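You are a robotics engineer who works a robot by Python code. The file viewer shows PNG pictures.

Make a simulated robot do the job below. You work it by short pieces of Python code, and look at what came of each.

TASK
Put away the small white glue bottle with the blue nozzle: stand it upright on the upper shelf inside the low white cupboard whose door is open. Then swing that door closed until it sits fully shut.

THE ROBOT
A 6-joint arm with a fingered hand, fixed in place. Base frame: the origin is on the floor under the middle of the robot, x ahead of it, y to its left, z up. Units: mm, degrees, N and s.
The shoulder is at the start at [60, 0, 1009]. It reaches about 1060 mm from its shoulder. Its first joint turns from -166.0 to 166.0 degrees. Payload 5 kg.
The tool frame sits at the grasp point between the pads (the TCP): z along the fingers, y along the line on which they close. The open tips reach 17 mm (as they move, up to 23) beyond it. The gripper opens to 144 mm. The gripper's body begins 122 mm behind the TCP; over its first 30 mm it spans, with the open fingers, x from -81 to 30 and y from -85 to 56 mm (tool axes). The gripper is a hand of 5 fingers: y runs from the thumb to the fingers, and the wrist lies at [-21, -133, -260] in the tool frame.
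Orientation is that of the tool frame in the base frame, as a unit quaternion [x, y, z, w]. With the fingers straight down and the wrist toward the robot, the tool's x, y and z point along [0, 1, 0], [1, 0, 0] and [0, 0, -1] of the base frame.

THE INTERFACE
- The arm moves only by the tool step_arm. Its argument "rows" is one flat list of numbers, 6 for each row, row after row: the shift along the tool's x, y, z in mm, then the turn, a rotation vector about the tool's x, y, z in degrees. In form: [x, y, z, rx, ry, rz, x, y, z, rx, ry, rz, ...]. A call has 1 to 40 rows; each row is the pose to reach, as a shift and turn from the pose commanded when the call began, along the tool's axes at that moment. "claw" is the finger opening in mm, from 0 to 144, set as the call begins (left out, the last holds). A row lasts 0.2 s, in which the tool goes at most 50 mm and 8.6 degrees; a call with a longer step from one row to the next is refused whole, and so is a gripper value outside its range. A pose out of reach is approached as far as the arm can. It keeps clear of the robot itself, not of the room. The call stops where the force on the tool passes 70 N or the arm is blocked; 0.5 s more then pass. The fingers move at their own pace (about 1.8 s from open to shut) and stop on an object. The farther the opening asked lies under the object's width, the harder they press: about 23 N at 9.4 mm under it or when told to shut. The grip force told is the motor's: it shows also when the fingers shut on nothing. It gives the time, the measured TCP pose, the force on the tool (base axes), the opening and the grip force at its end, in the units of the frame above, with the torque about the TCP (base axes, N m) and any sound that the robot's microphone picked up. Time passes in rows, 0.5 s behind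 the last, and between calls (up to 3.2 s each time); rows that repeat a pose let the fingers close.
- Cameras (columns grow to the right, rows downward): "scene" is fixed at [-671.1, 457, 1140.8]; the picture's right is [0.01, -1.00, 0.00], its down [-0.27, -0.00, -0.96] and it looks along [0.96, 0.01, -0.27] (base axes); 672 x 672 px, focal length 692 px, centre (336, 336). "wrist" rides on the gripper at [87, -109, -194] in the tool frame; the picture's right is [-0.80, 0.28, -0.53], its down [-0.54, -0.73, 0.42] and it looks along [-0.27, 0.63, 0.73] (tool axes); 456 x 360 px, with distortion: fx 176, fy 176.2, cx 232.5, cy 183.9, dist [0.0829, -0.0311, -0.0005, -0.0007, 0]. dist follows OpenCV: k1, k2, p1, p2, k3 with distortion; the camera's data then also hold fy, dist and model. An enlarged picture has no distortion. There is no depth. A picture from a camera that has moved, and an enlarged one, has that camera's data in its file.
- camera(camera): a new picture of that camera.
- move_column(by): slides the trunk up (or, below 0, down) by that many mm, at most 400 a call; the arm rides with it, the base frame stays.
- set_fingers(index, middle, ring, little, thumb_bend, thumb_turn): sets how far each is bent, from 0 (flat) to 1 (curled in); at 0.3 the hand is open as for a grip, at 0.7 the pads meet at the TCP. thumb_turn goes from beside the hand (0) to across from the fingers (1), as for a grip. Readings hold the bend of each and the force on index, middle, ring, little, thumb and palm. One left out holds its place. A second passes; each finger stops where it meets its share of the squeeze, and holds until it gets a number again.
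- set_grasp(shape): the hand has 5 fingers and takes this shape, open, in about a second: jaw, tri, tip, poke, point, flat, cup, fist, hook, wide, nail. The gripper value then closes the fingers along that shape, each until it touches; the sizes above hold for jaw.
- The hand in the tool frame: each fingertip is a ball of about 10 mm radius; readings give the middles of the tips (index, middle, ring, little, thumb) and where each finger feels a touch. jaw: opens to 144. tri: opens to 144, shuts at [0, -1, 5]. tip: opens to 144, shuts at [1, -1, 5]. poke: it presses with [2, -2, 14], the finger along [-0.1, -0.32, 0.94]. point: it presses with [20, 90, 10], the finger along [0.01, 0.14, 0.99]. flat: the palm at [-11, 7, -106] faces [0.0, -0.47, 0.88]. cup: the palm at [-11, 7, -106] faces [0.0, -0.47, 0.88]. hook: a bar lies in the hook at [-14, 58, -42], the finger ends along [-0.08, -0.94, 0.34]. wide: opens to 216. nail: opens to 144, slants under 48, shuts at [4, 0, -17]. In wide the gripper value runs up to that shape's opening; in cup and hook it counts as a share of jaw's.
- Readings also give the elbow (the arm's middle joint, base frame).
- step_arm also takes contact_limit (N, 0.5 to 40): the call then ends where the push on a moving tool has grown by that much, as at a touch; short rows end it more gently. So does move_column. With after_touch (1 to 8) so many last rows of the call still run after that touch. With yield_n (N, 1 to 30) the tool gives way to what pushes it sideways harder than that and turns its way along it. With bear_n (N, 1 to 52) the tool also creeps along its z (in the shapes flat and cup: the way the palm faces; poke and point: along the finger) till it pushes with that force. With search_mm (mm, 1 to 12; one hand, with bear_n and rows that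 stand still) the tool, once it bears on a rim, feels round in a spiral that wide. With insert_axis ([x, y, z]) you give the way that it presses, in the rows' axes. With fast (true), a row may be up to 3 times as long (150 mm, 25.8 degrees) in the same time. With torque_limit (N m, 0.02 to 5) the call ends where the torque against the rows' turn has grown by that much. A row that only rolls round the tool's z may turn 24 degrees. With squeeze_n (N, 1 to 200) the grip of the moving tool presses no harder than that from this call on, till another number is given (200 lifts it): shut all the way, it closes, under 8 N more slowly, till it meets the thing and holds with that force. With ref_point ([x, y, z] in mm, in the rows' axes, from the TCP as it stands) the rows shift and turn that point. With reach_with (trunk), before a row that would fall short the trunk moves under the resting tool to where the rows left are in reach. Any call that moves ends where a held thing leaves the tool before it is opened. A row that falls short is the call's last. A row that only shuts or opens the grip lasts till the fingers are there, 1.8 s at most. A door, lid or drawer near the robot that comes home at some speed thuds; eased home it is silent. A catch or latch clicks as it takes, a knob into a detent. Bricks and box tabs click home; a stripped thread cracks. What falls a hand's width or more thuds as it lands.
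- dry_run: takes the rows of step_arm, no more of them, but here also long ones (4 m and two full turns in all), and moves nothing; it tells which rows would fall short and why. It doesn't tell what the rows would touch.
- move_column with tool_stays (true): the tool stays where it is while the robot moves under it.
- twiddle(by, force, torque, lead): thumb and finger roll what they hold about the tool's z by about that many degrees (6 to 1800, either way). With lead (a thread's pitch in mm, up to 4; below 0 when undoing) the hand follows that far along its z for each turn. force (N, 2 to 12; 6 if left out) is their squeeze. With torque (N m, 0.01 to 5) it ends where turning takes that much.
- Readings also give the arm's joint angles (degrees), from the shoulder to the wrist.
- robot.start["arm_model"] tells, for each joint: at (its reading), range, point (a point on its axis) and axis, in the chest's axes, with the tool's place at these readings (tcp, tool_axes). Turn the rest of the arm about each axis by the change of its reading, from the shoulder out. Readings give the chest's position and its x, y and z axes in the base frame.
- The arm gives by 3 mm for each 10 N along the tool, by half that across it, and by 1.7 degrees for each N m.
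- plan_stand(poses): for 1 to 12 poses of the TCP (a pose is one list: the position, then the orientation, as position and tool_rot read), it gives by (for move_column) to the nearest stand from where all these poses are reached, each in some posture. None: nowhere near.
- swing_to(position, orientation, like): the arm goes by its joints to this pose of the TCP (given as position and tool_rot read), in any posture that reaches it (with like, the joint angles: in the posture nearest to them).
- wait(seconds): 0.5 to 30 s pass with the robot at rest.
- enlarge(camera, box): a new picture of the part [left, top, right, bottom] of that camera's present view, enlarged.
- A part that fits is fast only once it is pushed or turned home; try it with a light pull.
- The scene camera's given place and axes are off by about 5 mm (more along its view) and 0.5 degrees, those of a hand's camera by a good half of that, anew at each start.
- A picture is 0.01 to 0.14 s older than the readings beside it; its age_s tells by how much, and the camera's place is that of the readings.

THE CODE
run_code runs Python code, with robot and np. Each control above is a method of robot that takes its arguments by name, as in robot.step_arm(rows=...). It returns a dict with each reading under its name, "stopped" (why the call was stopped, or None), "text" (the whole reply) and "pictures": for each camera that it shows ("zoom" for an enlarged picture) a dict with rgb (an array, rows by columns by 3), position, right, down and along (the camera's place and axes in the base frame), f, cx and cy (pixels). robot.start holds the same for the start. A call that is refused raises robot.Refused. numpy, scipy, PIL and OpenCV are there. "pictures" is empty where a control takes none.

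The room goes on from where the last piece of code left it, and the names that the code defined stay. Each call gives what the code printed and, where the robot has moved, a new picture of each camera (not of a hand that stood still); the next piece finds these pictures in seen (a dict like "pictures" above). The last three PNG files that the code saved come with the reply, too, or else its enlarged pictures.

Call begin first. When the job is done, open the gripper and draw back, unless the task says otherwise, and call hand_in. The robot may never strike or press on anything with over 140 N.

Request:
begin()

```text
The code runs in /workdir/runs/start0.
time_s: 0.0
position: [438.8, 84.5, 1079.9]
tool_rot: [0.706, 0.708, 0.001, 0.0]
contact_force: [-1.0, 0.0, -0.1]
wrist_torque: [0.04, -0.01, 0.0]
gripper_width: 143.8
grip_force: 0.1
shape: jaw
bend: [0.3, 0.3, 0.3, 0.3, 0.3, 0.97]
finger forces: [0.0, 0.1, 0.1, 0.0, 0.0, 0.1]
fingertips: [[8.8, 81.0, 4.8], [-15.7, 82.5, 5.7], [-38.7, 83.0, -0.5], [-60.4, 79.7, -26.1], [-0.4, -83.1, 3.3]]
joint angles: [-14.4, -32.7, 0.0, 126.4, -27.0, 59.4, 2.7]
elbow: [-91.2, -39.1, 1326.1]
trunk travel left (down, up): [-418.0, 172.0]
chest position: [-0.5, 0.4, 1008.2]
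chest axes: [[1.0, 0.0004, 0.0], [-0.0004, 1.0, -0.0005], [0.0, 0.0005, 1.0]]
at 0 s; pictures: scene, wrist
```

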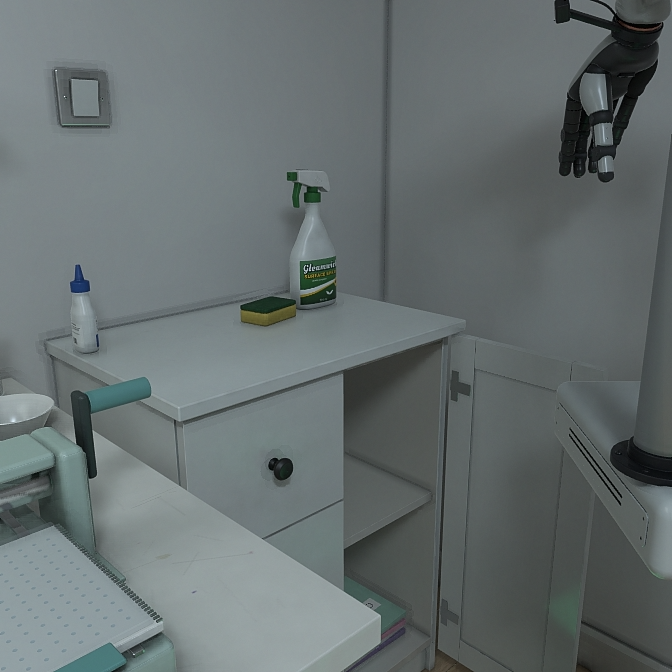

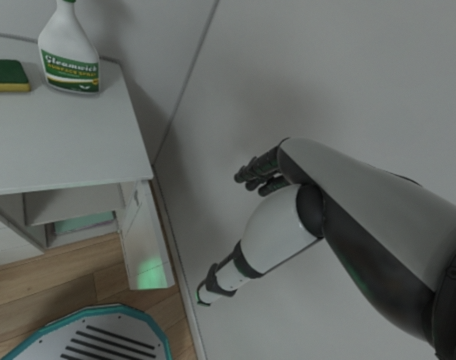

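```python
import json
s=robot.start
for k,v in s.items():
    if k=='pictures':
        for c,p in v.items():
            print(c,{a:(b if a!='rgb' else b.shape) for a,b in p.items()})
    else: print(k,v)
from PIL import Image
z=robot.enlarge(camera='scene',box=[20,230,180,390]); Image.fromarray(z['pictures']['zoom']['rgb']).save('a.png')
z=robot.enlarge(camera='scene',box=[320,310,672,672]); Image.fromarray(z['pictures']['zoom']['rgb']).save('b.png')
z=robot.enlarge(camera='wrist',box=[0,100,260,360]); Image.fromarray(z['pictures']['zoom']['rgb']).save('c.png')
```

```text
stopped None
text time_s: 0.0
position: [438.8, 84.5, 1079.9]
tool_rot: [0.706, 0.708, 0.001, 0.0]
contact_force: [-1.0, 0.0, -0.1]
wrist_torque: [0.04, -0.01, 0.0]
gripper_width: 143.8
grip_force: 0.1
shape: jaw
bend: [0.3, 0.3, 0.3, 0.3, 0.3, 0.97]
finger forces: [0.0, 0.1, 0.1, 0.0, 0.0, 0.1]
fingertips: [[8.8, 81.0, 4.8], [-15.7, 82.5, 5.7], [-38.7, 83.0, -0.5], [-60.4, 79.7, -26.1], [-0.4, -83.1, 3.3]]
joint angles: [-14.4, -32.7, 0.0, 126.4, -27.0, 59.4, 2.7]
elbow: [-91.2, -39.1, 1326.1]
trunk travel left (down, up): [-418.0, 172.0]
chest position: [-0.5, 0.4, 1008.2]
chest axes: [[1.0, 0.0004, 0.0], [-0.0004, 1.0, -0.0005], [0.0, 0.0005, 1.0]]
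time_s 0.0
position [438.8, 84.5, 1079.9]
tool_rot [0.706, 0.708, 0.001, 0.0]
contact_force [-1.0, 0.0, -0.1]
wrist_torque [0.04, -0.01, 0.0]
gripper_width 143.8
grip_force 0.1
shape jaw
bend [0.3, 0.3, 0.3, 0.3, 0.3, 0.97]
finger forces [0.0, 0.1, 0.1, 0.0, 0.0, 0.1]
fingertips [[8.8, 81.0, 4.8], [-15.7, 82.5, 5.7], [-38.7, 83.0, -0.5], [-60.4, 79.7, -26.1], [-0.4, -83.1, 3.3]]
joint angles [-14.4, -32.7, 0.0, 126.4, -27.0, 59.4, 2.7]
elbow [-91.2, -39.1, 1326.1]
trunk travel left (down, up) [-418.0, 172.0]
chest position [-0.5, 0.4, 1008.2]
chest axes [[1.0, 0.0004, 0.0], [-0.0004, 1.0, -0.0005], [0.0, 0.0005, 1.0]]
scene {'position': array([-671.1,  457. , 1140.8]), 'right': array([ 0.014 , -0.9999,  0.    ]), 'down': array([-0.2745, -0.0038, -0.9616]), 'along': array([ 0.9615,  0.0134, -0.2746]), 'f': 691.9, 'cx': 336.0, 'cy': 336.0, 'age_s': 0.042, 'rgb': (672, 672, 3)}
wrist {'position': array([ 329.1,  171.9, 1274.3]), 'right': array([ 0.2833, -0.7966,  0.5339]), 'down': array([-0.7256, -0.5422, -0.4237]), 'along': array([ 0.627 , -0.2674, -0.7316]), 'f': 176.0, 'cx': 232.5, 'cy': 183.9, 'fy': 176.2, 'dist': array([ 0.0829, -0.0311, -0.0005, -0.0007,  0.    ]), 'model': 'radial', 'age_s': 0.038, 'rgb': (360, 456, 3)}
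arm_model {'at': [-14.39, -32.75, 0.0, 126.36, -26.99, 59.36, 2.71], 'range': [[-164.0, 164.0], [-84.0, 118.0], [0.0, 0.0], [2.0, 147.0], [-164.0, 164.0], [-164.0, 164.0], [-172.0, 172.0]], 'point': [[60.0, -0.4, -171.4], [60.0, -0.5, 0.2], [4.4, -14.8, 89.5], [-93.4, -40.0, 318.9], [35.9, -6.9, 349.7], [305.6, 62.3, 332.2], [347.7, 62.4, 276.3]], 'axis': [[0.0, 0.0005, -1.0], [-0.2486, 0.9686, 0.0005], [0.0, 0.0, 0.0], [-0.2486, 0.9686, 0.0005], [0.9667, 0.2481, -0.0629], [0.2677, 0.8656, -0.4232], [0.6018, 0.0012, -0.7986]], 'slides': [False, False, False, False, False, False, False], 'tcp': [438.9, 84.0, 72.0], 'tool_axes': [[-0.0007, 1.0, 0.001], [1.0, 0.0007, 0.0], [0.0, 0.001, -1.0]]}
at 0 s; pictures: a.png, b.png, c.png
```

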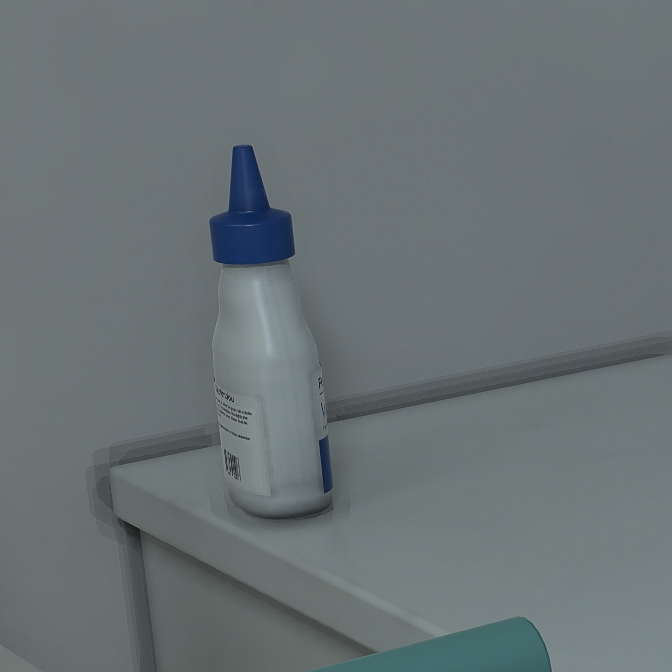

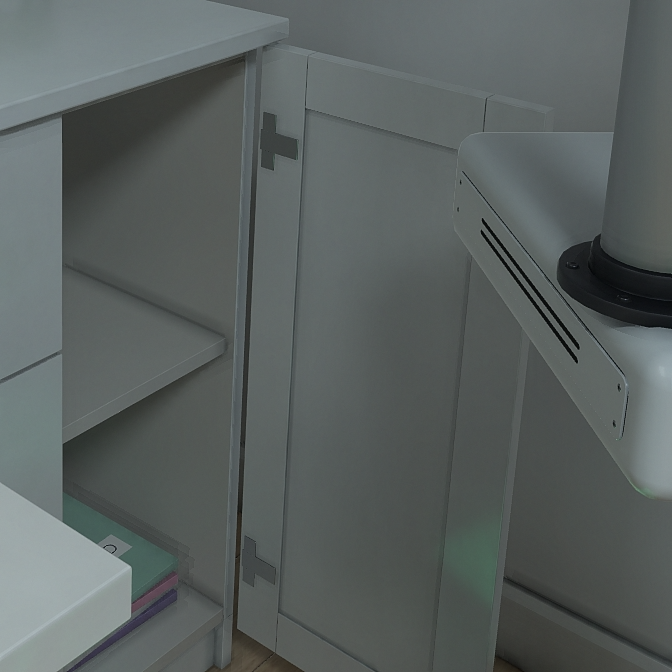

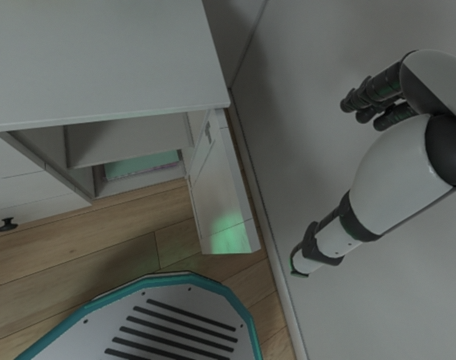

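```python
import cv2
from scipy.spatial.transform import Rotation as Ro
np.set_printoptions(precision=1,suppress=True,linewidth=150)
def ray(p,u,v):
    if 'dist' in p and p.get('dist') is not None:
        K=np.array([[p['f'],0,p['cx']],[0,p.get('fy',p['f']),p['cy']],[0,0,1]])
        q=cv2.undistortPointsIter(np.array([[[u,v]]],float),K,np.array(p['dist']),None,None,(cv2.TERM_CRITERIA_COUNT|cv2.TERM_CRITERIA_EPS,100,1e-9))[0,0]
    else: q=((u-p['cx'])/p['f'],(v-p['cy'])/p.get('fy',p['f']))
    d=q[0]*np.array(p['right'])+q[1]*np.array(p['down'])+np.array(p['along'])
    return np.array(p['position'],float),d/np.linalg.norm(d)
def proj(p,X):
    X=np.atleast_2d(np.array(X,float))-np.array(p['position'])
    c=np.stack([X@np.array(p['right']),X@np.array(p['down']),X@np.array(p['along'])],1)
    x=c[:,0]/c[:,2];y=c[:,1]/c[:,2]
    if p.get('dist') is not None:
        k1,k2,p1,p2,k3=p['dist'];r2=x*x+y*y;f=1+k1*r2+k2*r2**2+k3*r2**3
        x,y=x*f+2*p1*x*y+p2*(r2+2*x*x),y*f+p1*(r2+2*y*y)+2*p2*x*y
    return np.stack([p['f']*x+p['cx'],p.get('fy',p['f'])*y+p['cy']],1)
def tri(*obs):
    A=np.zeros((3,3));b=np.zeros(3);rs=[]
    for p,u,v in obs:
        o,d=ray(p,u,v);M=np.eye(3)-np.outer(d,d);A+=M;b+=M@o;rs.append((o,M))
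    X=np.linalg.solve(A,b)
    return X,np.array([np.linalg.norm(M@(X-o)) for o,M in rs])
def onz(p,u,v,z):
    o,d=ray(p,u,v);return o+d*(z-o[2])/d[2]
def onplane(p,u,v,P,n):
    o,d=ray(p,u,v);return o+d*((np.array(P)-o)@n)/(d@n)
def save(p,name,scale=1,box=None,gain=1):
    im=p['rgb']
    if gain!=1: im=np.clip(im.astype(float)*gain,0,255).astype(np.uint8)
    im=Image.fromarray(im)
    if box: im=im.crop(box)
    if scale!=1: im=im.resize((int(im.width*scale),int(im.height*scale)),Image.BICUBIC)
    im.save(name)
S0=robot.start['pictures']['scene'];W0=robot.start['pictures']['wrist']
save(W0,'a.png',3,gain=1.4)
save(S0,'b.png',2,gain=1.4)
```

```text
at 0 s; pictures: a.png, b.png
```

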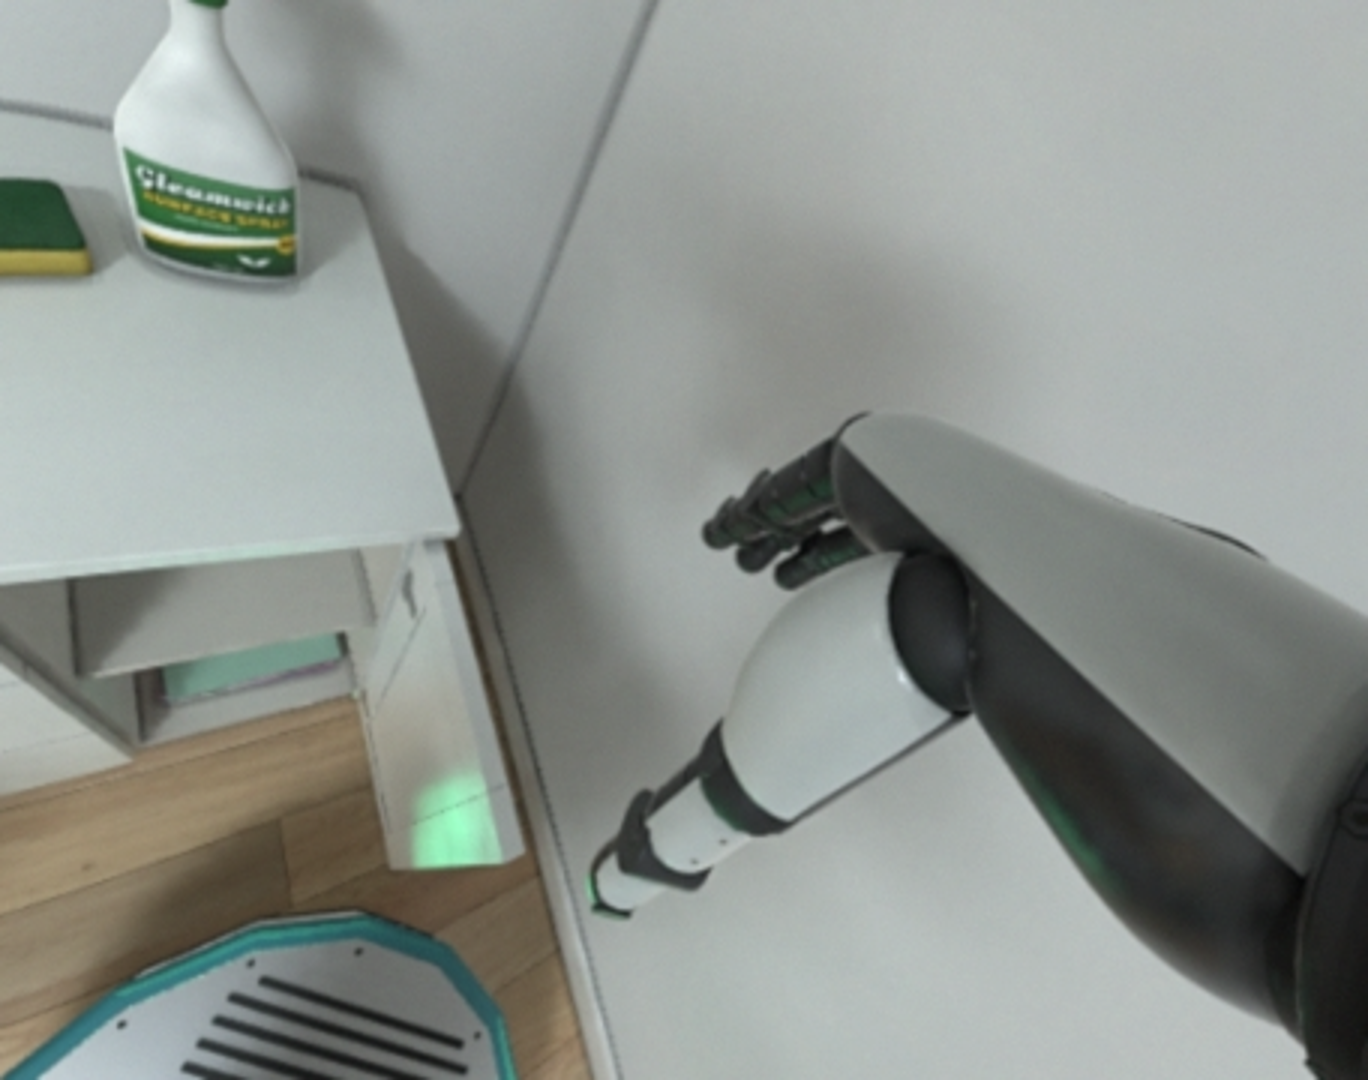

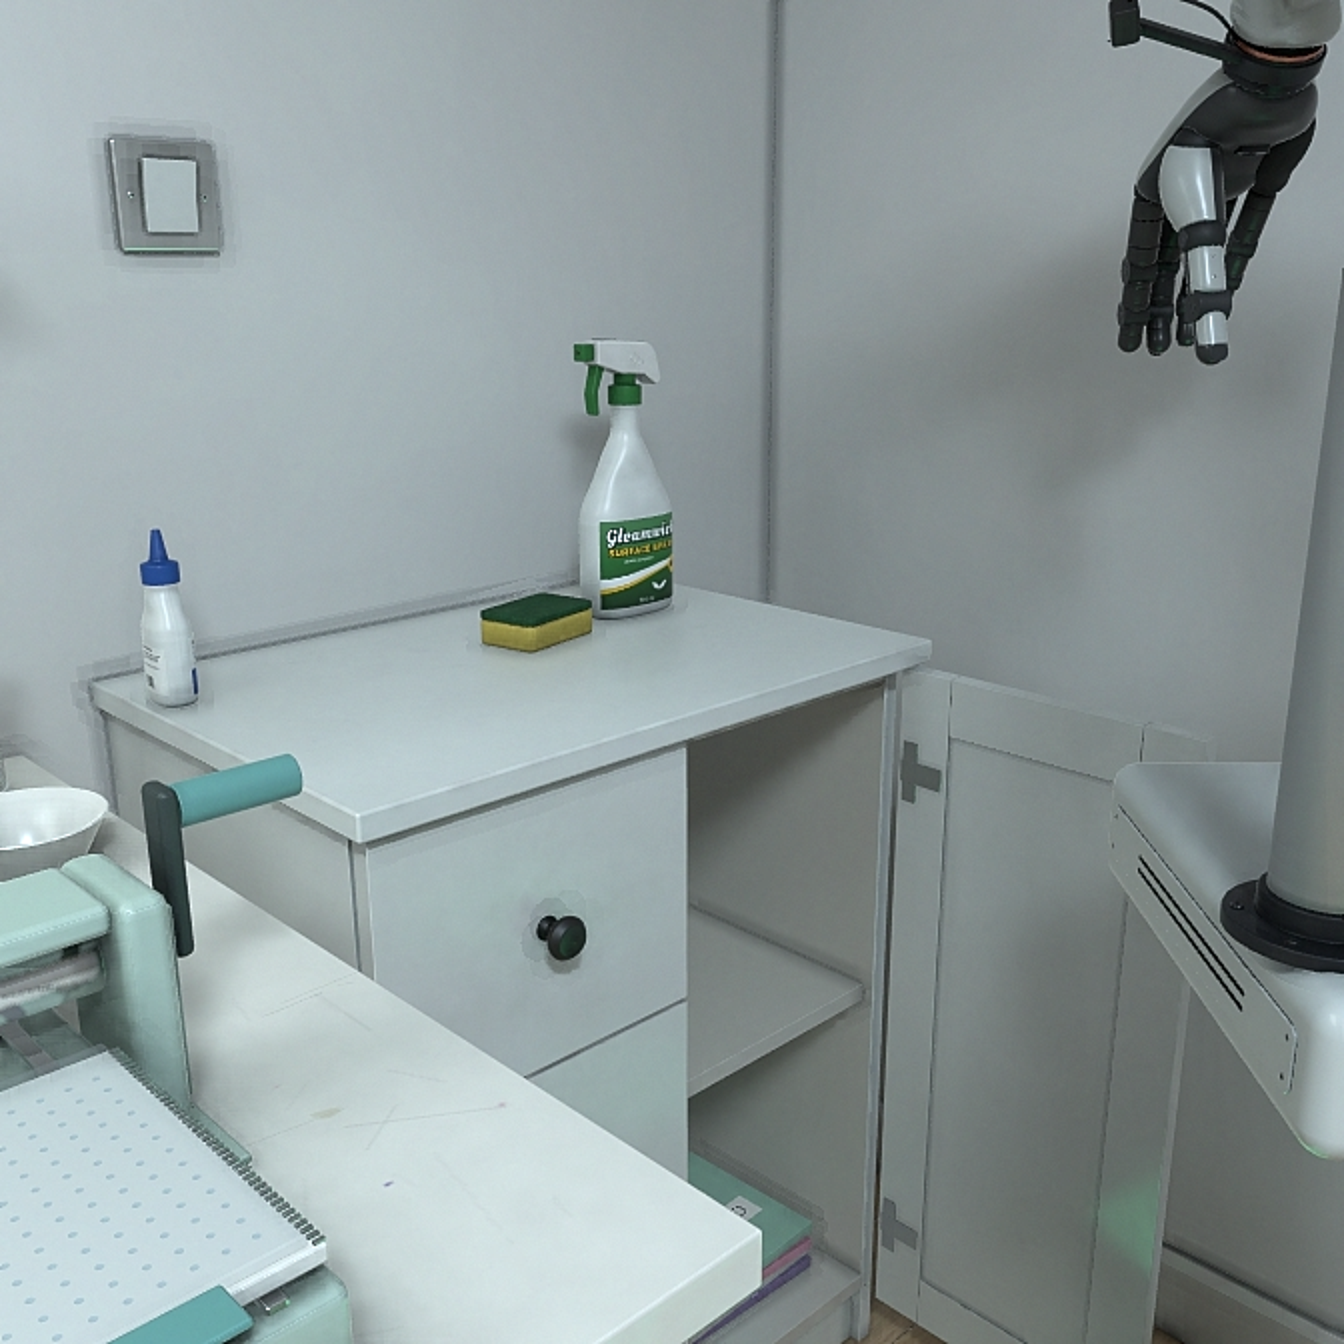

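```python
def T(s,w): return tri((S0,s[0]/2-.25,s[1]/2-.25),(W0,w[0]/3-.33,w[1]/3-.33))
for n,s_,w in [('top FR',(931,641),(459,526)),('shelf FR',(862,988),(372,622)),('door top far',(1215,741),(523,853)),('hinge',(912,768),(409,592)),('sponge',(592,603),(86,249)),('foot R',(868,1338),(357,697)),('leaf',(659,584),(254,262)),('door inner top rail R',(1143,724),(490,795))]:
    print(n,*T(s_,w))
for z in (740,750,760,780):
    print(z,[onz(S0,u/2,v/2,z) for u,v in [(931,641),(359,816),(90,684),(173,697)]])
```

```text
top FR [591.5 229.7 811.4] [1.8 1.8]
shelf FR [603.1 280.  442. ] [1. 1.]
door top far [387.   37.4 783.1] [0.8 0.8]
hinge [564.4 243.1 693.6] [4.8 4.8]
sponge [620.4 546.2 835.2] [8.1 8.1]
foot R [603.8 262.2  12.1] [4.1 4.1]
leaf [696.2 484.2 838.5] [7.1 7.1]
door inner top rail R [412.7  85.4 789. ] [1.1 1.1]
740 [array([865.6, 181.9, 740. ]), array([323.5, 712.9, 740. ]), array([ 679.2, 1071.7,  740. ]), array([635. , 970.3, 740. ])]
750 [array([827.3, 188.8, 750. ]), array([298.7, 706.5, 750. ]), array([ 645.5, 1056.3,  750. ]), array([602.5, 957.5, 750. ])]
760 [array([789. , 195.7, 760. ]), array([273.9, 700.1, 760. ]), array([ 611.8, 1041. ,  760. ]), array([569.9, 944.6, 760. ])]
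780 [array([712.3, 209.4, 780. ]), array([224.3, 687.3, 780. ]), array([ 544.4, 1010.3,  780. ]), array([504.7, 919. , 780. ])]
at 0 s; pictures: none, as the robot has not moved
```

```python
z=810
P=[onz(S0,u/2,v/2,z) for u,v in [(931,641),(359,816),(90,684),(173,697)]]
print(P)
e=P[0]-P[1];print(np.linalg.norm(e),np.degrees(np.arctan2(e[1],e[0])))
e=P[2]-P[1];print(np.linalg.norm(e),np.degrees(np.arctan2(e[1],e[0])))
print([onz(W0,u/3,v/3,z) for u,v in [(459,526),(0,572),(357,188),(0,108)]])
print('floor',[onz(W0,u/3,v/3,0) for u,v in [(458,492),(620,1075),(590,1075),(360,912),(260,920),(130,982),(450,945),(505,1015),(133,760)]])
```

```text
[array([597.2, 230. , 810. ]), array([149.8, 668.2, 810. ]), array([443.4, 964.3, 810. ]), array([406.9, 880.6, 810. ])]
626.258269378894 -44.40146790096635
416.9854231640868 45.24972720842582
[array([591.3, 227. , 810. ]), array([409.7, 404.5, 810. ]), array([880.7, 515.1, 810. ]), array([699.7, 690.7, 810. ])]
floor [array([1131.8,  376.3,    0. ]), array([ 226. , -534.3,    0. ]), array([ 212.9, -473.2,    0. ]), array([311.2,  43.3,   0. ]), array([261.5, 171.7,   0. ]), array([151.6, 271.4,   0. ]), array([ 311.1, -125. ,    0. ]), array([ 249.6, -273.4,    0. ]), array([390.5, 471.4,   0. ])]
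at 0 s; pictures: none, as the robot has not moved
```

```python
from scipy.optimize import least_squares
AM=robot.start['arm_model']
q0=np.array(AM['at']);PT=np.array(AM['point']);AX=np.array(AM['axis']);RG=np.array(AM['range'])
R0=np.array(AM['tool_axes']).T;T0=np.array(AM['tcp'])
def fk(q,cz=1008.2):
    R=np.eye(3);t=np.zeros(3);pts=[]
    for i in range(7):
        pts.append(R@PT[i]+t)
        if i==2: continue
        Ri=Ro.from_rotvec(AX[i]/np.linalg.norm(AX[i])*np.radians(q[i]-q0[i])).as_matrix()
        t=R@(PT[i]-Ri@PT[i])+t;R=R@Ri
    c=np.array([-.5,.4,cz])
    return R@T0+t+c,R@R0,np.array(pts)+c
idx=[0,1,3,4,5,6]
def ik(p,R,qi,cz=1008.2):
    def f(x):
        q=np.zeros(7);q[idx]=x;pp,RR,_=fk(q,cz)
        return np.r_[pp-p,300*Ro.from_matrix(RR@R.T).as_rotvec()]
    x0=np.clip(np.array(qi,float)[idx],RG[idx,0]+.01,RG[idx,1]-.01)
    r=least_squares(f,x0,bounds=(RG[idx,0],RG[idx,1]))
    q=np.zeros(7);q[idx]=r.x
    return q,np.linalg.norm(r.fun)
c45=np.sqrt(.5)
def rm(X):
    X=np.array(X,float);return np.stack([(X[...,0]+X[...,1])*c45,(X[...,1]-X[...,0])*c45,X[...,2]],-1)
def bs(A):
    A=np.array(A,float);return np.stack([(A[...,0]-A[...,1])*c45,(A[...,0]+A[...,1])*c45,A[...,2]],-1)
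def side(h,p,roll=0):
    h=np.radians(h);p=np.radians(p)
    z=np.array([np.cos(h)*np.cos(p),np.sin(h)*np.cos(p),-np.sin(p)])
    y=np.array([np.sin(h),-np.cos(h),0]);x=np.cross(y,z)
    return np.stack([x,y,z],1)@Ro.from_euler('z',roll,degrees=True).as_matrix()
def quat(R): return [float(v) for v in Ro.from_matrix(R).as_quat()]
for name,p,R,cz in [('grasp',[407,881,870],side(80,30),1008),('grasp',[407,881,870],side(90,30),1008),('grasp',[407,881,870],side(80,40),1008),('pre',[350,600,1050],side(80,40),1008),
    ('shelf',bs([710,-85,505]),side(65,30),1008),('shelf',bs([710,-85,505]),side(65,30),800),('shelf',bs([710,-85,505]),side(65,30),700),('shelf out',bs([500,-85,530]),side(65,30),800),('shelf out',bs([500,-85,530]),side(65,30),1008)]:
    for qi in ([-60,20,0,80,-30,60,0],[-60,20,0,80,60,-60,0],[-60,20,0,80,-60,-60,0]):
        q,e=ik(np.array(p),R,qi,cz);pts=fk(q,cz)[2]
        print(name,cz,q,round(e,1),'elbow',rm(pts[3]),'wrist',rm(pts[5]))
    print(robot.plan_stand(poses=[list(map(float,p))+quat(R)])['text'])
print([onz(S0,u/2,v/2,837) for u,v in [(1113,785),(1135,763),(1300,1000),(1222,915)]])
```

```text
grasp 1008 [-75.4  58.6   0.   62.4  96.  -38.4  11.8] 0.0 elbow [ 320.1  120.9 1159.1] wrist [640.9 309.  981.6]
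grasp 1008 [-75.4  58.6   0.   62.4  96.  -38.4  11.8] 0.0 elbow [ 320.1  120.9 1159.1] wrist [640.9 309.  981.6]
grasp 1008 [-75.4  58.6   0.   62.4  96.  -38.4  11.8] 0.0 elbow [ 320.1  120.9 1159.1] wrist [640.9 309.  981.6]
by: 0.0
grasp 1008 [-71.6  56.    0.   67.3  76.3 -25.6  18.4] 0.0 elbow [ 323.6   99.1 1173.7] wrist [649.6 262.5 981.6]
grasp 1008 [-71.6  56.    0.   67.3  76.3 -25.6  18.4] 0.0 elbow [ 323.6   99.1 1173.7] wrist [649.6 262.5 981.6]
grasp 1008 [-71.6  56.    0.   67.3  76.3 -25.6  18.4] 0.0 elbow [ 323.6   99.1 1173.7] wrist [649.6 262.5 981.6]
by: 0.0
grasp 1008 [-75.5  60.1   0.   53.8 -80.6  41.9 141.1] 0.0 elbow [ 322.9  123.5 1150.8] wrist [ 659.8  322.2 1020.9]
grasp 1008 [-75.5  60.1   0.   53.8 121.1 -41.9 -17.2] 0.0 elbow [ 322.9  123.5 1150.8] wrist [ 659.8  322.2 1020.9]
grasp 1008 [-75.5  60.1   0.   53.8 121.1 -41.9 -17.2] 0.0 elbow [ 322.9  123.5 1150.8] wrist [ 659.8  322.2 1020.9]
by: 0.0
pre 1008 [-73.5   2.    0.  116.3 -85.8  38.4 148.6] 0.0 elbow [  86.9  -17.7 1360.4] wrist [ 420.8  163.8 1200.9]
pre 1008 [-73.5   2.    0.  116.3 114.  -38.4 -11.7] 0.0 elbow [  86.9  -17.7 1360.4] wrist [ 420.8  163.8 1200.9]
pre 1008 [-73.5   2.    0.  116.3 114.  -38.4 -11.7] 0.0 elbow [  86.9  -17.7 1360.4] wrist [ 420.8  163.8 1200.9]
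by: 0.0
shelf 1008 [-45.2  80.8   0.   98.4  43.3 -77.5  92.4] 0.0 elbow [ 397.4  -40.6 1026.3] wrist [442.6 -40.4 616.7]
shelf 1008 [-45.2  80.8   0.   98.4  43.3 -77.5  92.4] 0.0 elbow [ 397.4  -40.6 1026.3] wrist [442.6 -40.4 616.7]
shelf 1008 [-45.2  80.8   0.   98.4  43.3 -77.5  92.4] 0.0 elbow [ 397.4  -40.6 1026.3] wrist [442.6 -40.4 616.7]
by: 0.0
shelf 800 [-45.2  47.1   0.  122.2  41.6 -66.3  84.3] 0.0 elbow [ 327.7  -41.  1012.4] wrist [442.6 -40.4 616.7]
shelf 800 [-45.2  47.1   0.  122.2  41.6 -66.3  84.3] 0.0 elbow [ 327.7  -41.  1012.4] wrist [442.6 -40.4 616.7]
shelf 800 [-45.2  47.1   0.  122.2  41.6 -66.3  84.3] 0.0 elbow [ 327.7  -41.  1012.4] wrist [442.6 -40.4 616.7]
by: 0.0
shelf 700 [-45.2  30.7   0.  127.9  41.6 -54.7  74.9] 0.0 elbow [256.4 -41.3 984.3] wrist [442.6 -40.4 616.7]
shelf 700 [-45.2  30.7   0.  127.9  41.6 -54.7  74.9] 0.0 elbow [256.4 -41.3 984.3] wrist [442.6 -40.4 616.7]
shelf 700 [-45.2  30.7   0.  127.9  41.6 -54.7  74.9] 0.0 elbow [256.4 -41.3 984.3] wrist [442.6 -40.4 616.7]
by: 0.0
shelf out 800 [ -48.    49.     0.   147.    55.3 -101.6  109.3] 46.0 elbow [ 334.3  -26.7 1002.6] wrist [258.9 -30.7 597.5]
shelf out 800 [ -48.    49.     0.   147.    55.3 -101.6  109.3] 46.0 elbow [ 334.3  -26.7 1002.6] wrist [258.9 -30.7 597.5]
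shelf out 800 [ -48.    49.     0.   147.    55.3 -101.6  109.3] 46.0 elbow [ 334.3  -26.7 1002.6] wrist [258.9 -30.7 597.5]
by: 0.0
shelf out 1008 [ -45.5   81.9    0.   127.2   57.8 -114.9  119.2] 0.0 elbow [ 397.7  -39.  1019.3] wrist [232.6 -40.4 641.7]
shelf out 1008 [ -45.5   81.9    0.   127.2   57.8 -114.9  119.2] 0.0 elbow [ 397.7  -39.  1019.3] wrist [232.6 -40.4 641.7]
shelf out 1008 [ -45.5   81.9    0.   127.2   57.8 -114.9  119.2] 0.0 elbow [ 397.7  -39.  1019.3] wrist [232.6 -40.4 641.7]
by: 0.0
[array([140.7, 194.1, 837. ]), array([181.5, 168. , 837. ]), array([-125.3,  190.2,  837. ]), array([-41.6, 193.5, 837. ])]
at 0 s; pictures: scene, wrist
```

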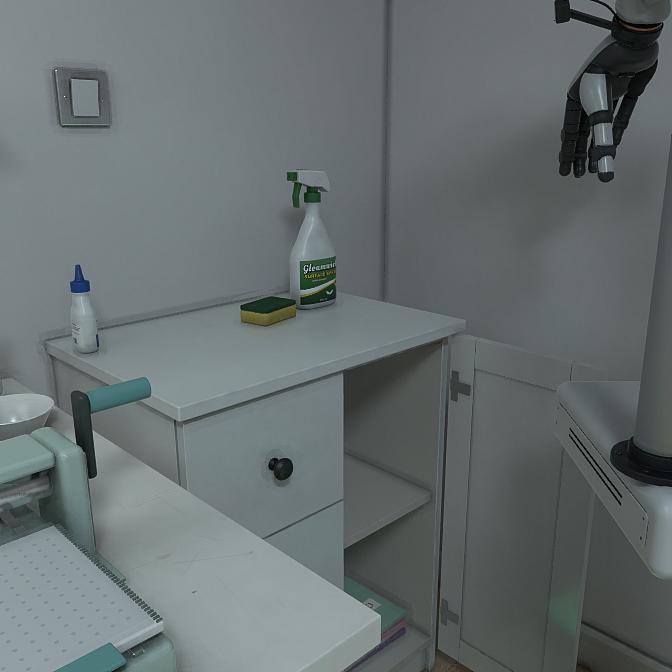

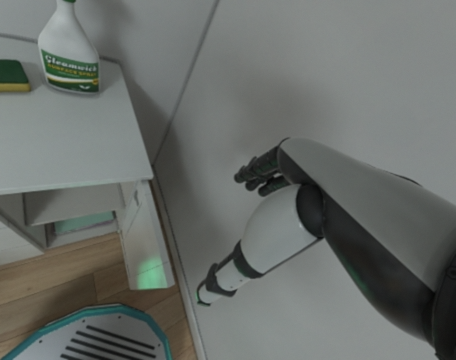

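```python
na=np.array([c45,c45,0]);nb=np.array([-c45,c45,0])
print('table far corner',rm(onplane(S0,10,378,bs([990,0,0]),na)))
for z in (740,760,800,850,900):
    print(z,[rm(onz(S0,u,v,z)) for u,v in [(10,378),(380,615),(305,672),(85,560),(20,432)]])
for b in (450,500,550,600): print(b,rm(onplane(S0,147,385,bs([0,b,0]),nb)),rm(onplane(S0,78,392,bs([0,b+80,0]),nb)))
print('spray top',rm(onplane(S0,308,170,bs([850,0,0]),na)), rm(onz(S0,318,303,810)))
tp=np.array([400,480,1120.]);tR=side(85,40)
q,e=ik(tp,tR,[-60,20,0,80,90,-40,0]);print(q,e)
for t in np.linspace(0,1,11):
    p,R,pts=fk(q0+(q-q0)*t);print(rm(p),rm(pts[3]),rm(pts[5]))
```

```text
table far corner [990.  433.5 763. ]
740 [array([1059.4,  411.3,  740. ]), array([190.9, 411.1, 740. ]), array([186.4, 502.9, 740. ]), array([449.6, 559.4, 740. ]), array([811.7, 486.9, 740. ])]
760 [array([999. , 430.6, 760. ]), array([173.8, 430.4, 760. ]), array([169.6, 517.7, 760. ]), array([419.6, 571.3, 760. ]), array([763.6, 502.4, 760. ])]
800 [array([878.1, 469.1, 800. ]), array([139.7, 469. , 800. ]), array([135.8, 547.1, 800. ]), array([359.6, 595.1, 800. ]), array([667.5, 533.4, 800. ])]
850 [array([727.1, 517.3, 850. ]), array([ 97. , 517.2, 850. ]), array([ 93.7, 583.8, 850. ]), array([284.6, 624.8, 850. ]), array([547.4, 572.2, 850. ])]
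900 [array([576. , 565.5, 900. ]), array([ 54.3, 565.4, 900. ]), array([ 51.6, 620.6, 900. ]), array([209.7, 654.5, 900. ]), array([427.2, 610.9, 900. ])]
450 [501.6 450.  882.3] [493.3 530.  897.4]
500 [407.7 500.  919.5] [372.9 580.  942.9]
550 [313.8 550.  956.7] [252.4 630.  988.3]
600 [219.9 600.  993.8] [ 132.   680.  1033.8]
spray top [ 850.  -102.3 1083.3] [ 885.4 -158.1  810. ]
[-55.9 -16.9   0.  124.6 141.7 -22.3 -60.8] 4.840990913500318e-13
[ 369.7 -250.3 1080.2] [ -94.4   38.4 1327.1] [ 260.1 -171.4 1340.4]
[ 434.9 -189.5 1089.4] [ -91.9   24.3 1331.4] [ 277.  -159.3 1334.5]
[ 489.8 -132.1 1111.4] [ -88.1   11.1 1335.4] [ 293.1 -145.4 1328.4]
[ 534.3  -83.2 1141.1] [ -82.9   -1.3 1339.1] [ 308.3 -129.7 1322. ]
[ 569.5  -45.9 1172.4] [ -76.6  -12.7 1342.6] [ 322.4 -112.2 1315.4]
[ 597.   -20.9 1198.4] [ -69.3  -23.  1345.9] [ 335.1  -93.2 1308.6]
[ 617.8   -5.8 1213.3] [ -61.1  -32.  1348.9] [ 346.3  -72.6 1301.5]
[ 632.2    3.8 1212.8] [ -52.1  -39.7 1351.6] [ 355.9  -50.7 1294.2]
[ 639.2   13.7 1195.6] [ -42.5  -46.1 1354.1] [ 363.7  -27.5 1286.6]
[ 636.8   29.8 1163.1] [ -32.4  -51.1 1356.3] [ 369.5   -3.3 1278.9]
[ 622.3   56.6 1120. ] [ -22.1  -54.6 1358.3] [ 373.3   21.8 1270.9]
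at 0 s; pictures: none, as the robot has not moved
```

```python
tp=np.array([420,500,1100.]);tR=side(75,40)
q,e=ik(tp,tR,[-60,20,0,80,90,-40,0]);print(q,e)
for t in np.linspace(0,1,6):
    p,R,pts=fk(q0+(q-q0)*t);print(rm(p),rm(pts[3]),rm(pts[5]))
r=robot.swing_to(position=tp.tolist(),orientation=quat(tR),like=q.tolist());print(r['text'])
last=r
```

```text
[-61.8 -10.    0.  121.4 124.2 -34.3 -29.3] 2.384337496363515e-13
[ 369.7 -250.3 1080.2] [ -94.4   38.4 1327.1] [ 260.1 -171.4 1340.4]
[ 500.5 -139.3 1110.4] [ -81.8    5.6 1338.6] [ 302.4 -143.  1326.5]
[ 588.7  -49.9 1165.1] [ -62.   -20.8 1348.1] [ 339.9 -103.8 1310.5]
[ 643.1   -0.9 1200.3] [ -36.9  -39.3 1355.4] [ 370.1  -54.8 1292.5]
[ 667.9   23.6 1179.9] [  -8.8  -48.7 1360.6] [ 390.6    2.4 1272.7]
[ 650.5   56.6 1100. ] [  19.8  -48.9 1363.5] [ 399.4   65.5 1250.9]
time_s: 5.8
position: [419.6, 499.5, 1098.7]
tool_rot: [0.719, 0.551, 0.337, -0.257]
contact_force: [-0.1, 0.7, 0.8]
wrist_torque: [0.02, 0.0, 0.02]
gripper_width: 143.7
grip_force: 0.1
shape: jaw
bend: [0.3, 0.3, 0.3, 0.3, 0.3, 0.97]
finger forces: [0.0, 0.1, 0.0, 0.0, 0.0, 0.0]
fingertips: [[8.8, 81.0, 4.8], [-15.7, 82.5, 5.7], [-38.7, 83.0, -0.5], [-61.7, 80.1, -27.2], [-0.4, -83.1, 3.3]]
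joint angles: [-61.7, -10.3, 0.0, 121.7, 123.9, -34.1, -29.2]
elbow: [48.2, -22.0, 1364.1]
trunk travel left (down, up): [-418.0, 172.0]
chest position: [1.6, 1.3, 1008.7]
chest axes: [[1.0, 0.0, -0.0001], [0.0, 1.0, -0.0012], [0.0001, 0.0012, 1.0]]
at 6 s; pictures: scene, wrist
```

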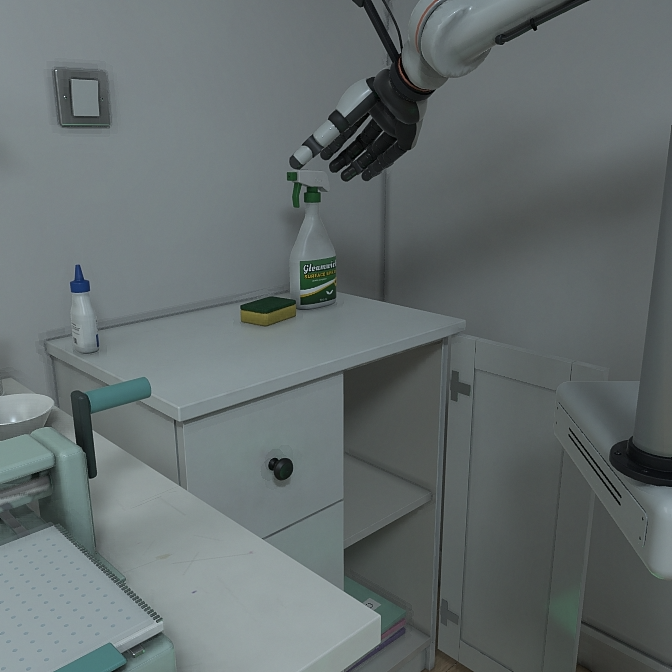

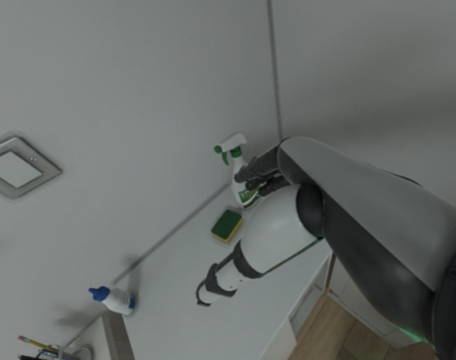

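```python
S1=seen['scene'];W1=seen['wrist']
zw=robot.enlarge(camera='wrist',box=[70,260,165,335])['pictures']['zoom'];save(zw,'a.png',2,gain=1.3)
zs=robot.enlarge(camera='scene',box=[25,250,137,362])['pictures']['zoom'];save(zs,'b.png',1,gain=1.3)
print({k:v for k,v in zw.items() if k!='rgb'},zw['rgb'].shape)
print({k:v for k,v in zs.items() if k!='rgb'})
z=robot.enlarge(camera='scene',box=[270,0,490,220])['pictures']['zoom'];save(z,'c.png',1,gain=1.3);zh1=z
```

```text
{'position': array([ 289.5,  440. , 1290.7]), 'right': array([ 0. , -1. , -0.3]), 'down': array([-0.7,  0.2, -0.7]), 'along': array([ 0.7,  0.2, -0.7]), 'f': 880.7, 'cx': 775.3, 'cy': -362.3, 'age_s': 0.018} (360, 456, 3)
{'position': array([-671.1,  457. , 1140.8]), 'right': array([ 0., -1.,  0.]), 'down': array([-0.3, -0. , -1. ]), 'along': array([ 1. ,  0. , -0.3]), 'f': 4151.6, 'cx': 1866.0, 'cy': 516.0, 'age_s': 0.088}
at 6 s; pictures: a.png, b.png, c.png
```

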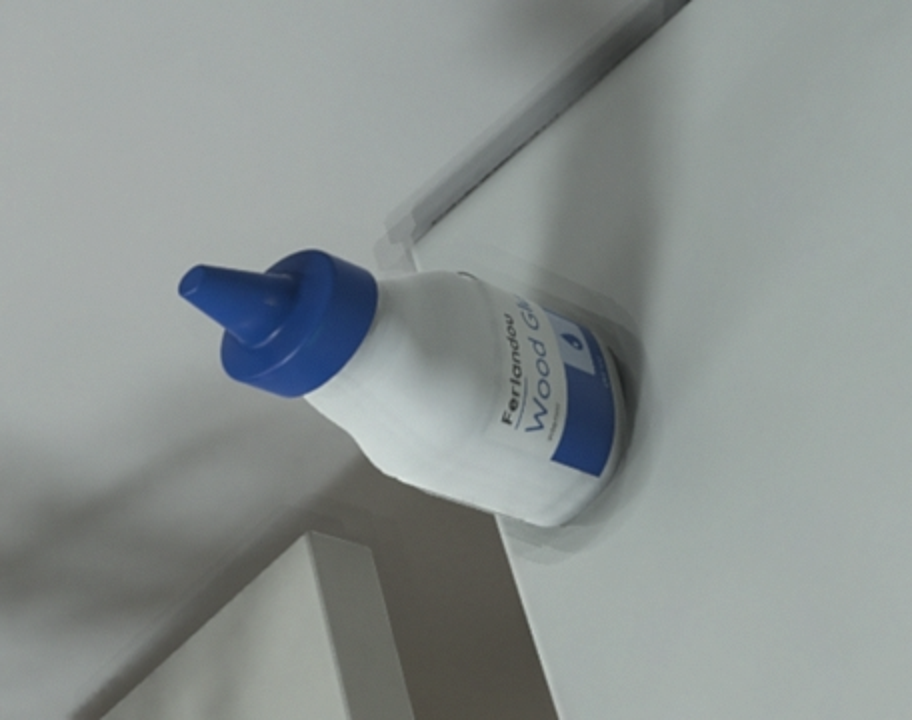

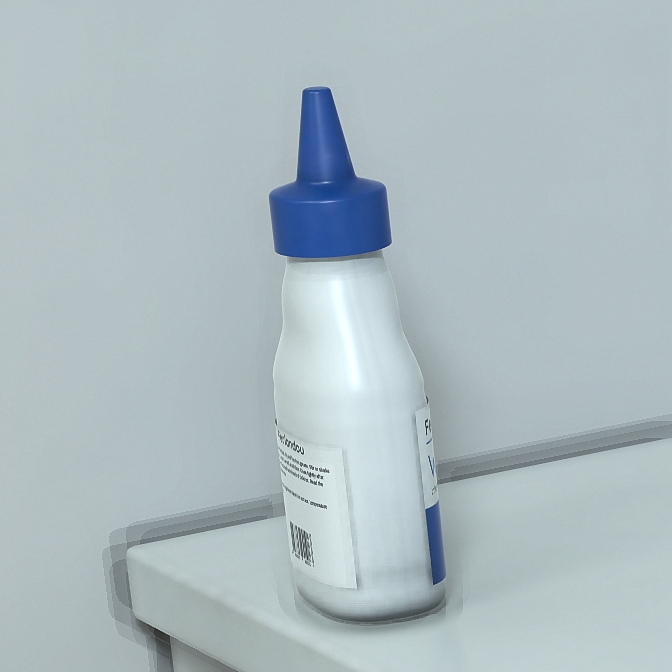

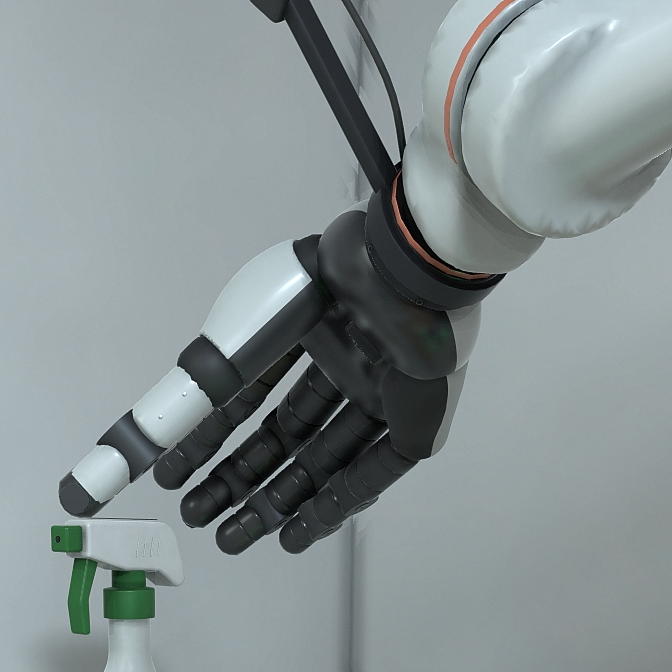

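```python
X,e=tri((zw,191/2,280/2),(zs,317,90));print('tip',X,e,rm(X))
X2,e=tri((zw,275/2,311/2),(zs,328,188));print('cap top',X2,e,rm(X2))
X3,e=tri((zw,413/2,247/2),(zs,127,549));print('corner',X3,e,rm(X3))
# bottle profile from scene zoom
n=np.array(zs['along']);n=X-zs['position'];n[2]=0;n/=np.linalg.norm(n)
for l,rr in [((303,90),(331,90)),((269,198),(386,193)),((273,247),(391,243)),((287,260),(382,254)),((281,310),(399,305)),((274,380),(421,372)),((275,420),(429,405)),((285,510),(439,500)),((295,595),(447,595))]:
    A=onplane(zs,*l,X,n);B=onplane(zs,*rr,X,n);print((A+B)/2,np.linalg.norm((A-B)[:2]))
def pose(r): return np.array(r['position'],float),Ro.from_quat(r['tool_rot']).as_matrix()
p,R=pose(last);print(proj(zh1,p+np.array(last['fingertips'])@R.T))
n=X-zw['position'];n[2]=0;n/=np.linalg.norm(n)
for l,rr in [((470,274),(390,476)),((530,300),(470,508)),((325,252),(265,388))]:
    A=onplane(zw,l[0]/2,l[1]/2,X,n);B=onplane(zw,rr[0]/2,rr[1]/2,X,n);print(A,B,np.linalg.norm((A-B)[:2]))
```

```text
tip [401.  873.4 944.1] [7. 7.] [901.1 334.  944.1]
cap top [401.3 873.3 918.2] [6.8 6.8] [901.3 333.8 918.2]
corner [452.  960.8 803.7] [7. 7.] [999.  359.8 803.7]
[399.4 877.7 949.5] 6.862442866202321
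[399.3 877.7 921.4] 29.00514755877437
[399.3 877.8 908.1] 29.321192319883657
[399.4 877.6 904.8] 23.70100607741697
[399.4 877.5 891.1] 29.478311284624617
[399.5 877.4 872.3] 36.94294524028586
[399.5 877.2 862.2] 38.97457589639081
[399.6 877.1 836.5] 39.09473083742277
[399.6 877.1 811.1] 38.566433587541354
[[175.6 496.9]
 [203.2 534.1]
 [238.3 560.6]
 [300.7 563.1]
 [ 89.6 522.6]]
[424.4 867.4 861.1] [381.1 878.5 848.1] 44.7287280109249
[424.6 867.3 836.6] [379.9 878.8 816.4] 46.17263792998795
[416.9 869.3 906.8] [389.3 876.4 899. ] 28.460939490770176
at 6 s; pictures: none, as the robot has not moved
```

```python
from scipy.spatial.transform import Slerp
cur={'r':last}
def rows_to(p0,R0_,targets,step=30,ang=6):
    rows=[];pa,Ra=p0,R0_
    for pb,Rb in targets:
        pb=np.array(pb,float)
        rv=Ro.from_matrix(Ra.T@Rb).as_rotvec()
        n=max(1,int(np.ceil(max(np.linalg.norm(pb-pa)/step,np.degrees(np.linalg.norm(rv))/ang))))
        for i in range(1,n+1):
            t=i/n;p=pa+(pb-pa)*t;R=Ra@Ro.from_rotvec(rv*t).as_matrix()
            rows.append(np.r_[R0_.T@(p-p0),np.degrees(Ro.from_matrix(R0_.T@R).as_rotvec())])
        pa,Ra=pb,Rb
    return rows
cmd={'p':tp.copy(),'R':tR.copy()}
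def brief(r):
    p,R=pose(r)
    print('stopped',r['stopped'],'| room',rm(p),'base',p,'| F',r['contact_force'],'T',r['wrist_torque'],'| w',r['gripper_width'],'g',r['grip_force'],'ff',r['finger forces'],'| q',r['joint angles'],'cz',r['chest position'][2])
    for l in r['text'].split('\n'):
        if any(k in l for k in('sound','heard','short','touch','note')): print('   ',l)
def go(targets,step=30,ang=6,hold=0,**kw):
    rows=rows_to(cmd['p'],cmd['R'],targets,step,ang)
    rows+= [rows[-1]]*hold
    assert len(rows)<=40,len(rows)
    r=robot.step_arm(rows=[float(v) for v in np.concatenate(rows)],**kw)
    p,R=pose(r);tp,tR=np.array(targets[-1][0],float),targets[-1][1]
    if r['stopped'] is None and np.linalg.norm(p-tp)<8 and 'yield_n' not in kw and 'bear_n' not in kw: cmd['p'],cmd['R']=tp,tR
    else: cmd['p'],cmd['R']=p,R;print('resync, off by',p-tp)
    cur['r']=r;brief(r);return r
def dry(targets,step=30,ang=6):
    rows=rows_to(cmd['p'],cmd['R'],targets,step,ang)
    r=robot.dry_run(rows=[float(v) for v in np.concatenate(rows)]);print(r['text']);return r
dry([([420,700,1020],side(85,40))])
r=go([([420,700,1020],side(85,40))]);r2=r
print(r['text'])
zw2=None
W2=robot.camera(camera='wrist')['pictures']['wrist']
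c=proj(W2,[401,875,870])[0];print(c)
zw2=robot.enlarge(camera='wrist',box=[int(c[0]-50),int(c[1]-40),int(c[0]+50),int(c[1]+39)])['pictures']['zoom'];save(zw2,'a.png',2,gain=1.3)
c=proj(S0,pose(r)[0])[0]
zh2=robot.enlarge(camera='scene',box=[int(c[0]-80),int(c[1]-100),int(c[0]+80),int(c[1]+60)])['pictures']['zoom'];save(zh2,'b.png',1,gain=1.5)
```

```text
every row is in reach
fingertips at the last pose, as now bent (base frame): [[501.0, 703.0, 1024.0], [501.0, 687.0, 1004.0], [500.0, 668.0, 990.0], [494.0, 633.0, 991.0], [337.0, 710.0, 1018.0]]
stopped None | room [ 791.7  196.5 1021.1] base [ 420.9  698.8 1021.1] | F [0.1, -1.0, 0.0] T [-0.03, 0.03, 0.02] | w 143.7 g 0.0 ff [0.0, 0.0, 0.1, 0.0, 0.0, 0.0] | q [-67.3, 19.9, 0.0, 97.7, 111.2, -27.5, -20.9] cz 1008.2
time_s: 7.9
position: [420.9, 698.8, 1021.1]
tool_rot: [0.669, 0.612, 0.312, -0.283]
contact_force: [0.1, -1.0, 0.0]
wrist_torque: [-0.03, 0.03, 0.02]
gripper_width: 143.7
grip_force: 0.0
shape: jaw
bend: [0.3, 0.3, 0.3, 0.3, 0.3, 0.97]
finger forces: [0.0, 0.0, 0.1, 0.0, 0.0, 0.0]
fingertips: [[8.8, 81.0, 4.8], [-15.7, 82.5, 5.7], [-38.7, 83.0, -0.5], [-61.7, 80.1, -27.2], [-0.4, -83.1, 3.3]]
joint angles: [-67.3, 19.9, 0.0, 97.7, 111.2, -27.5, -20.9]
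elbow: [120.9, 146.0, 1327.5]
joints allow a turn about the tool's z of: [30.0, 0.0]
trunk travel left (down, up): [-418.0, 172.0]
chest position: [0.4, 0.7, 1008.2]
chest axes: [[1.0, -0.0001, -0.0003], [0.0001, 1.0, -0.002], [0.0003, 0.002, 1.0]]
[169.6 266.4]
at 8 s; pictures: scene, wrist, a.png, b.png
```

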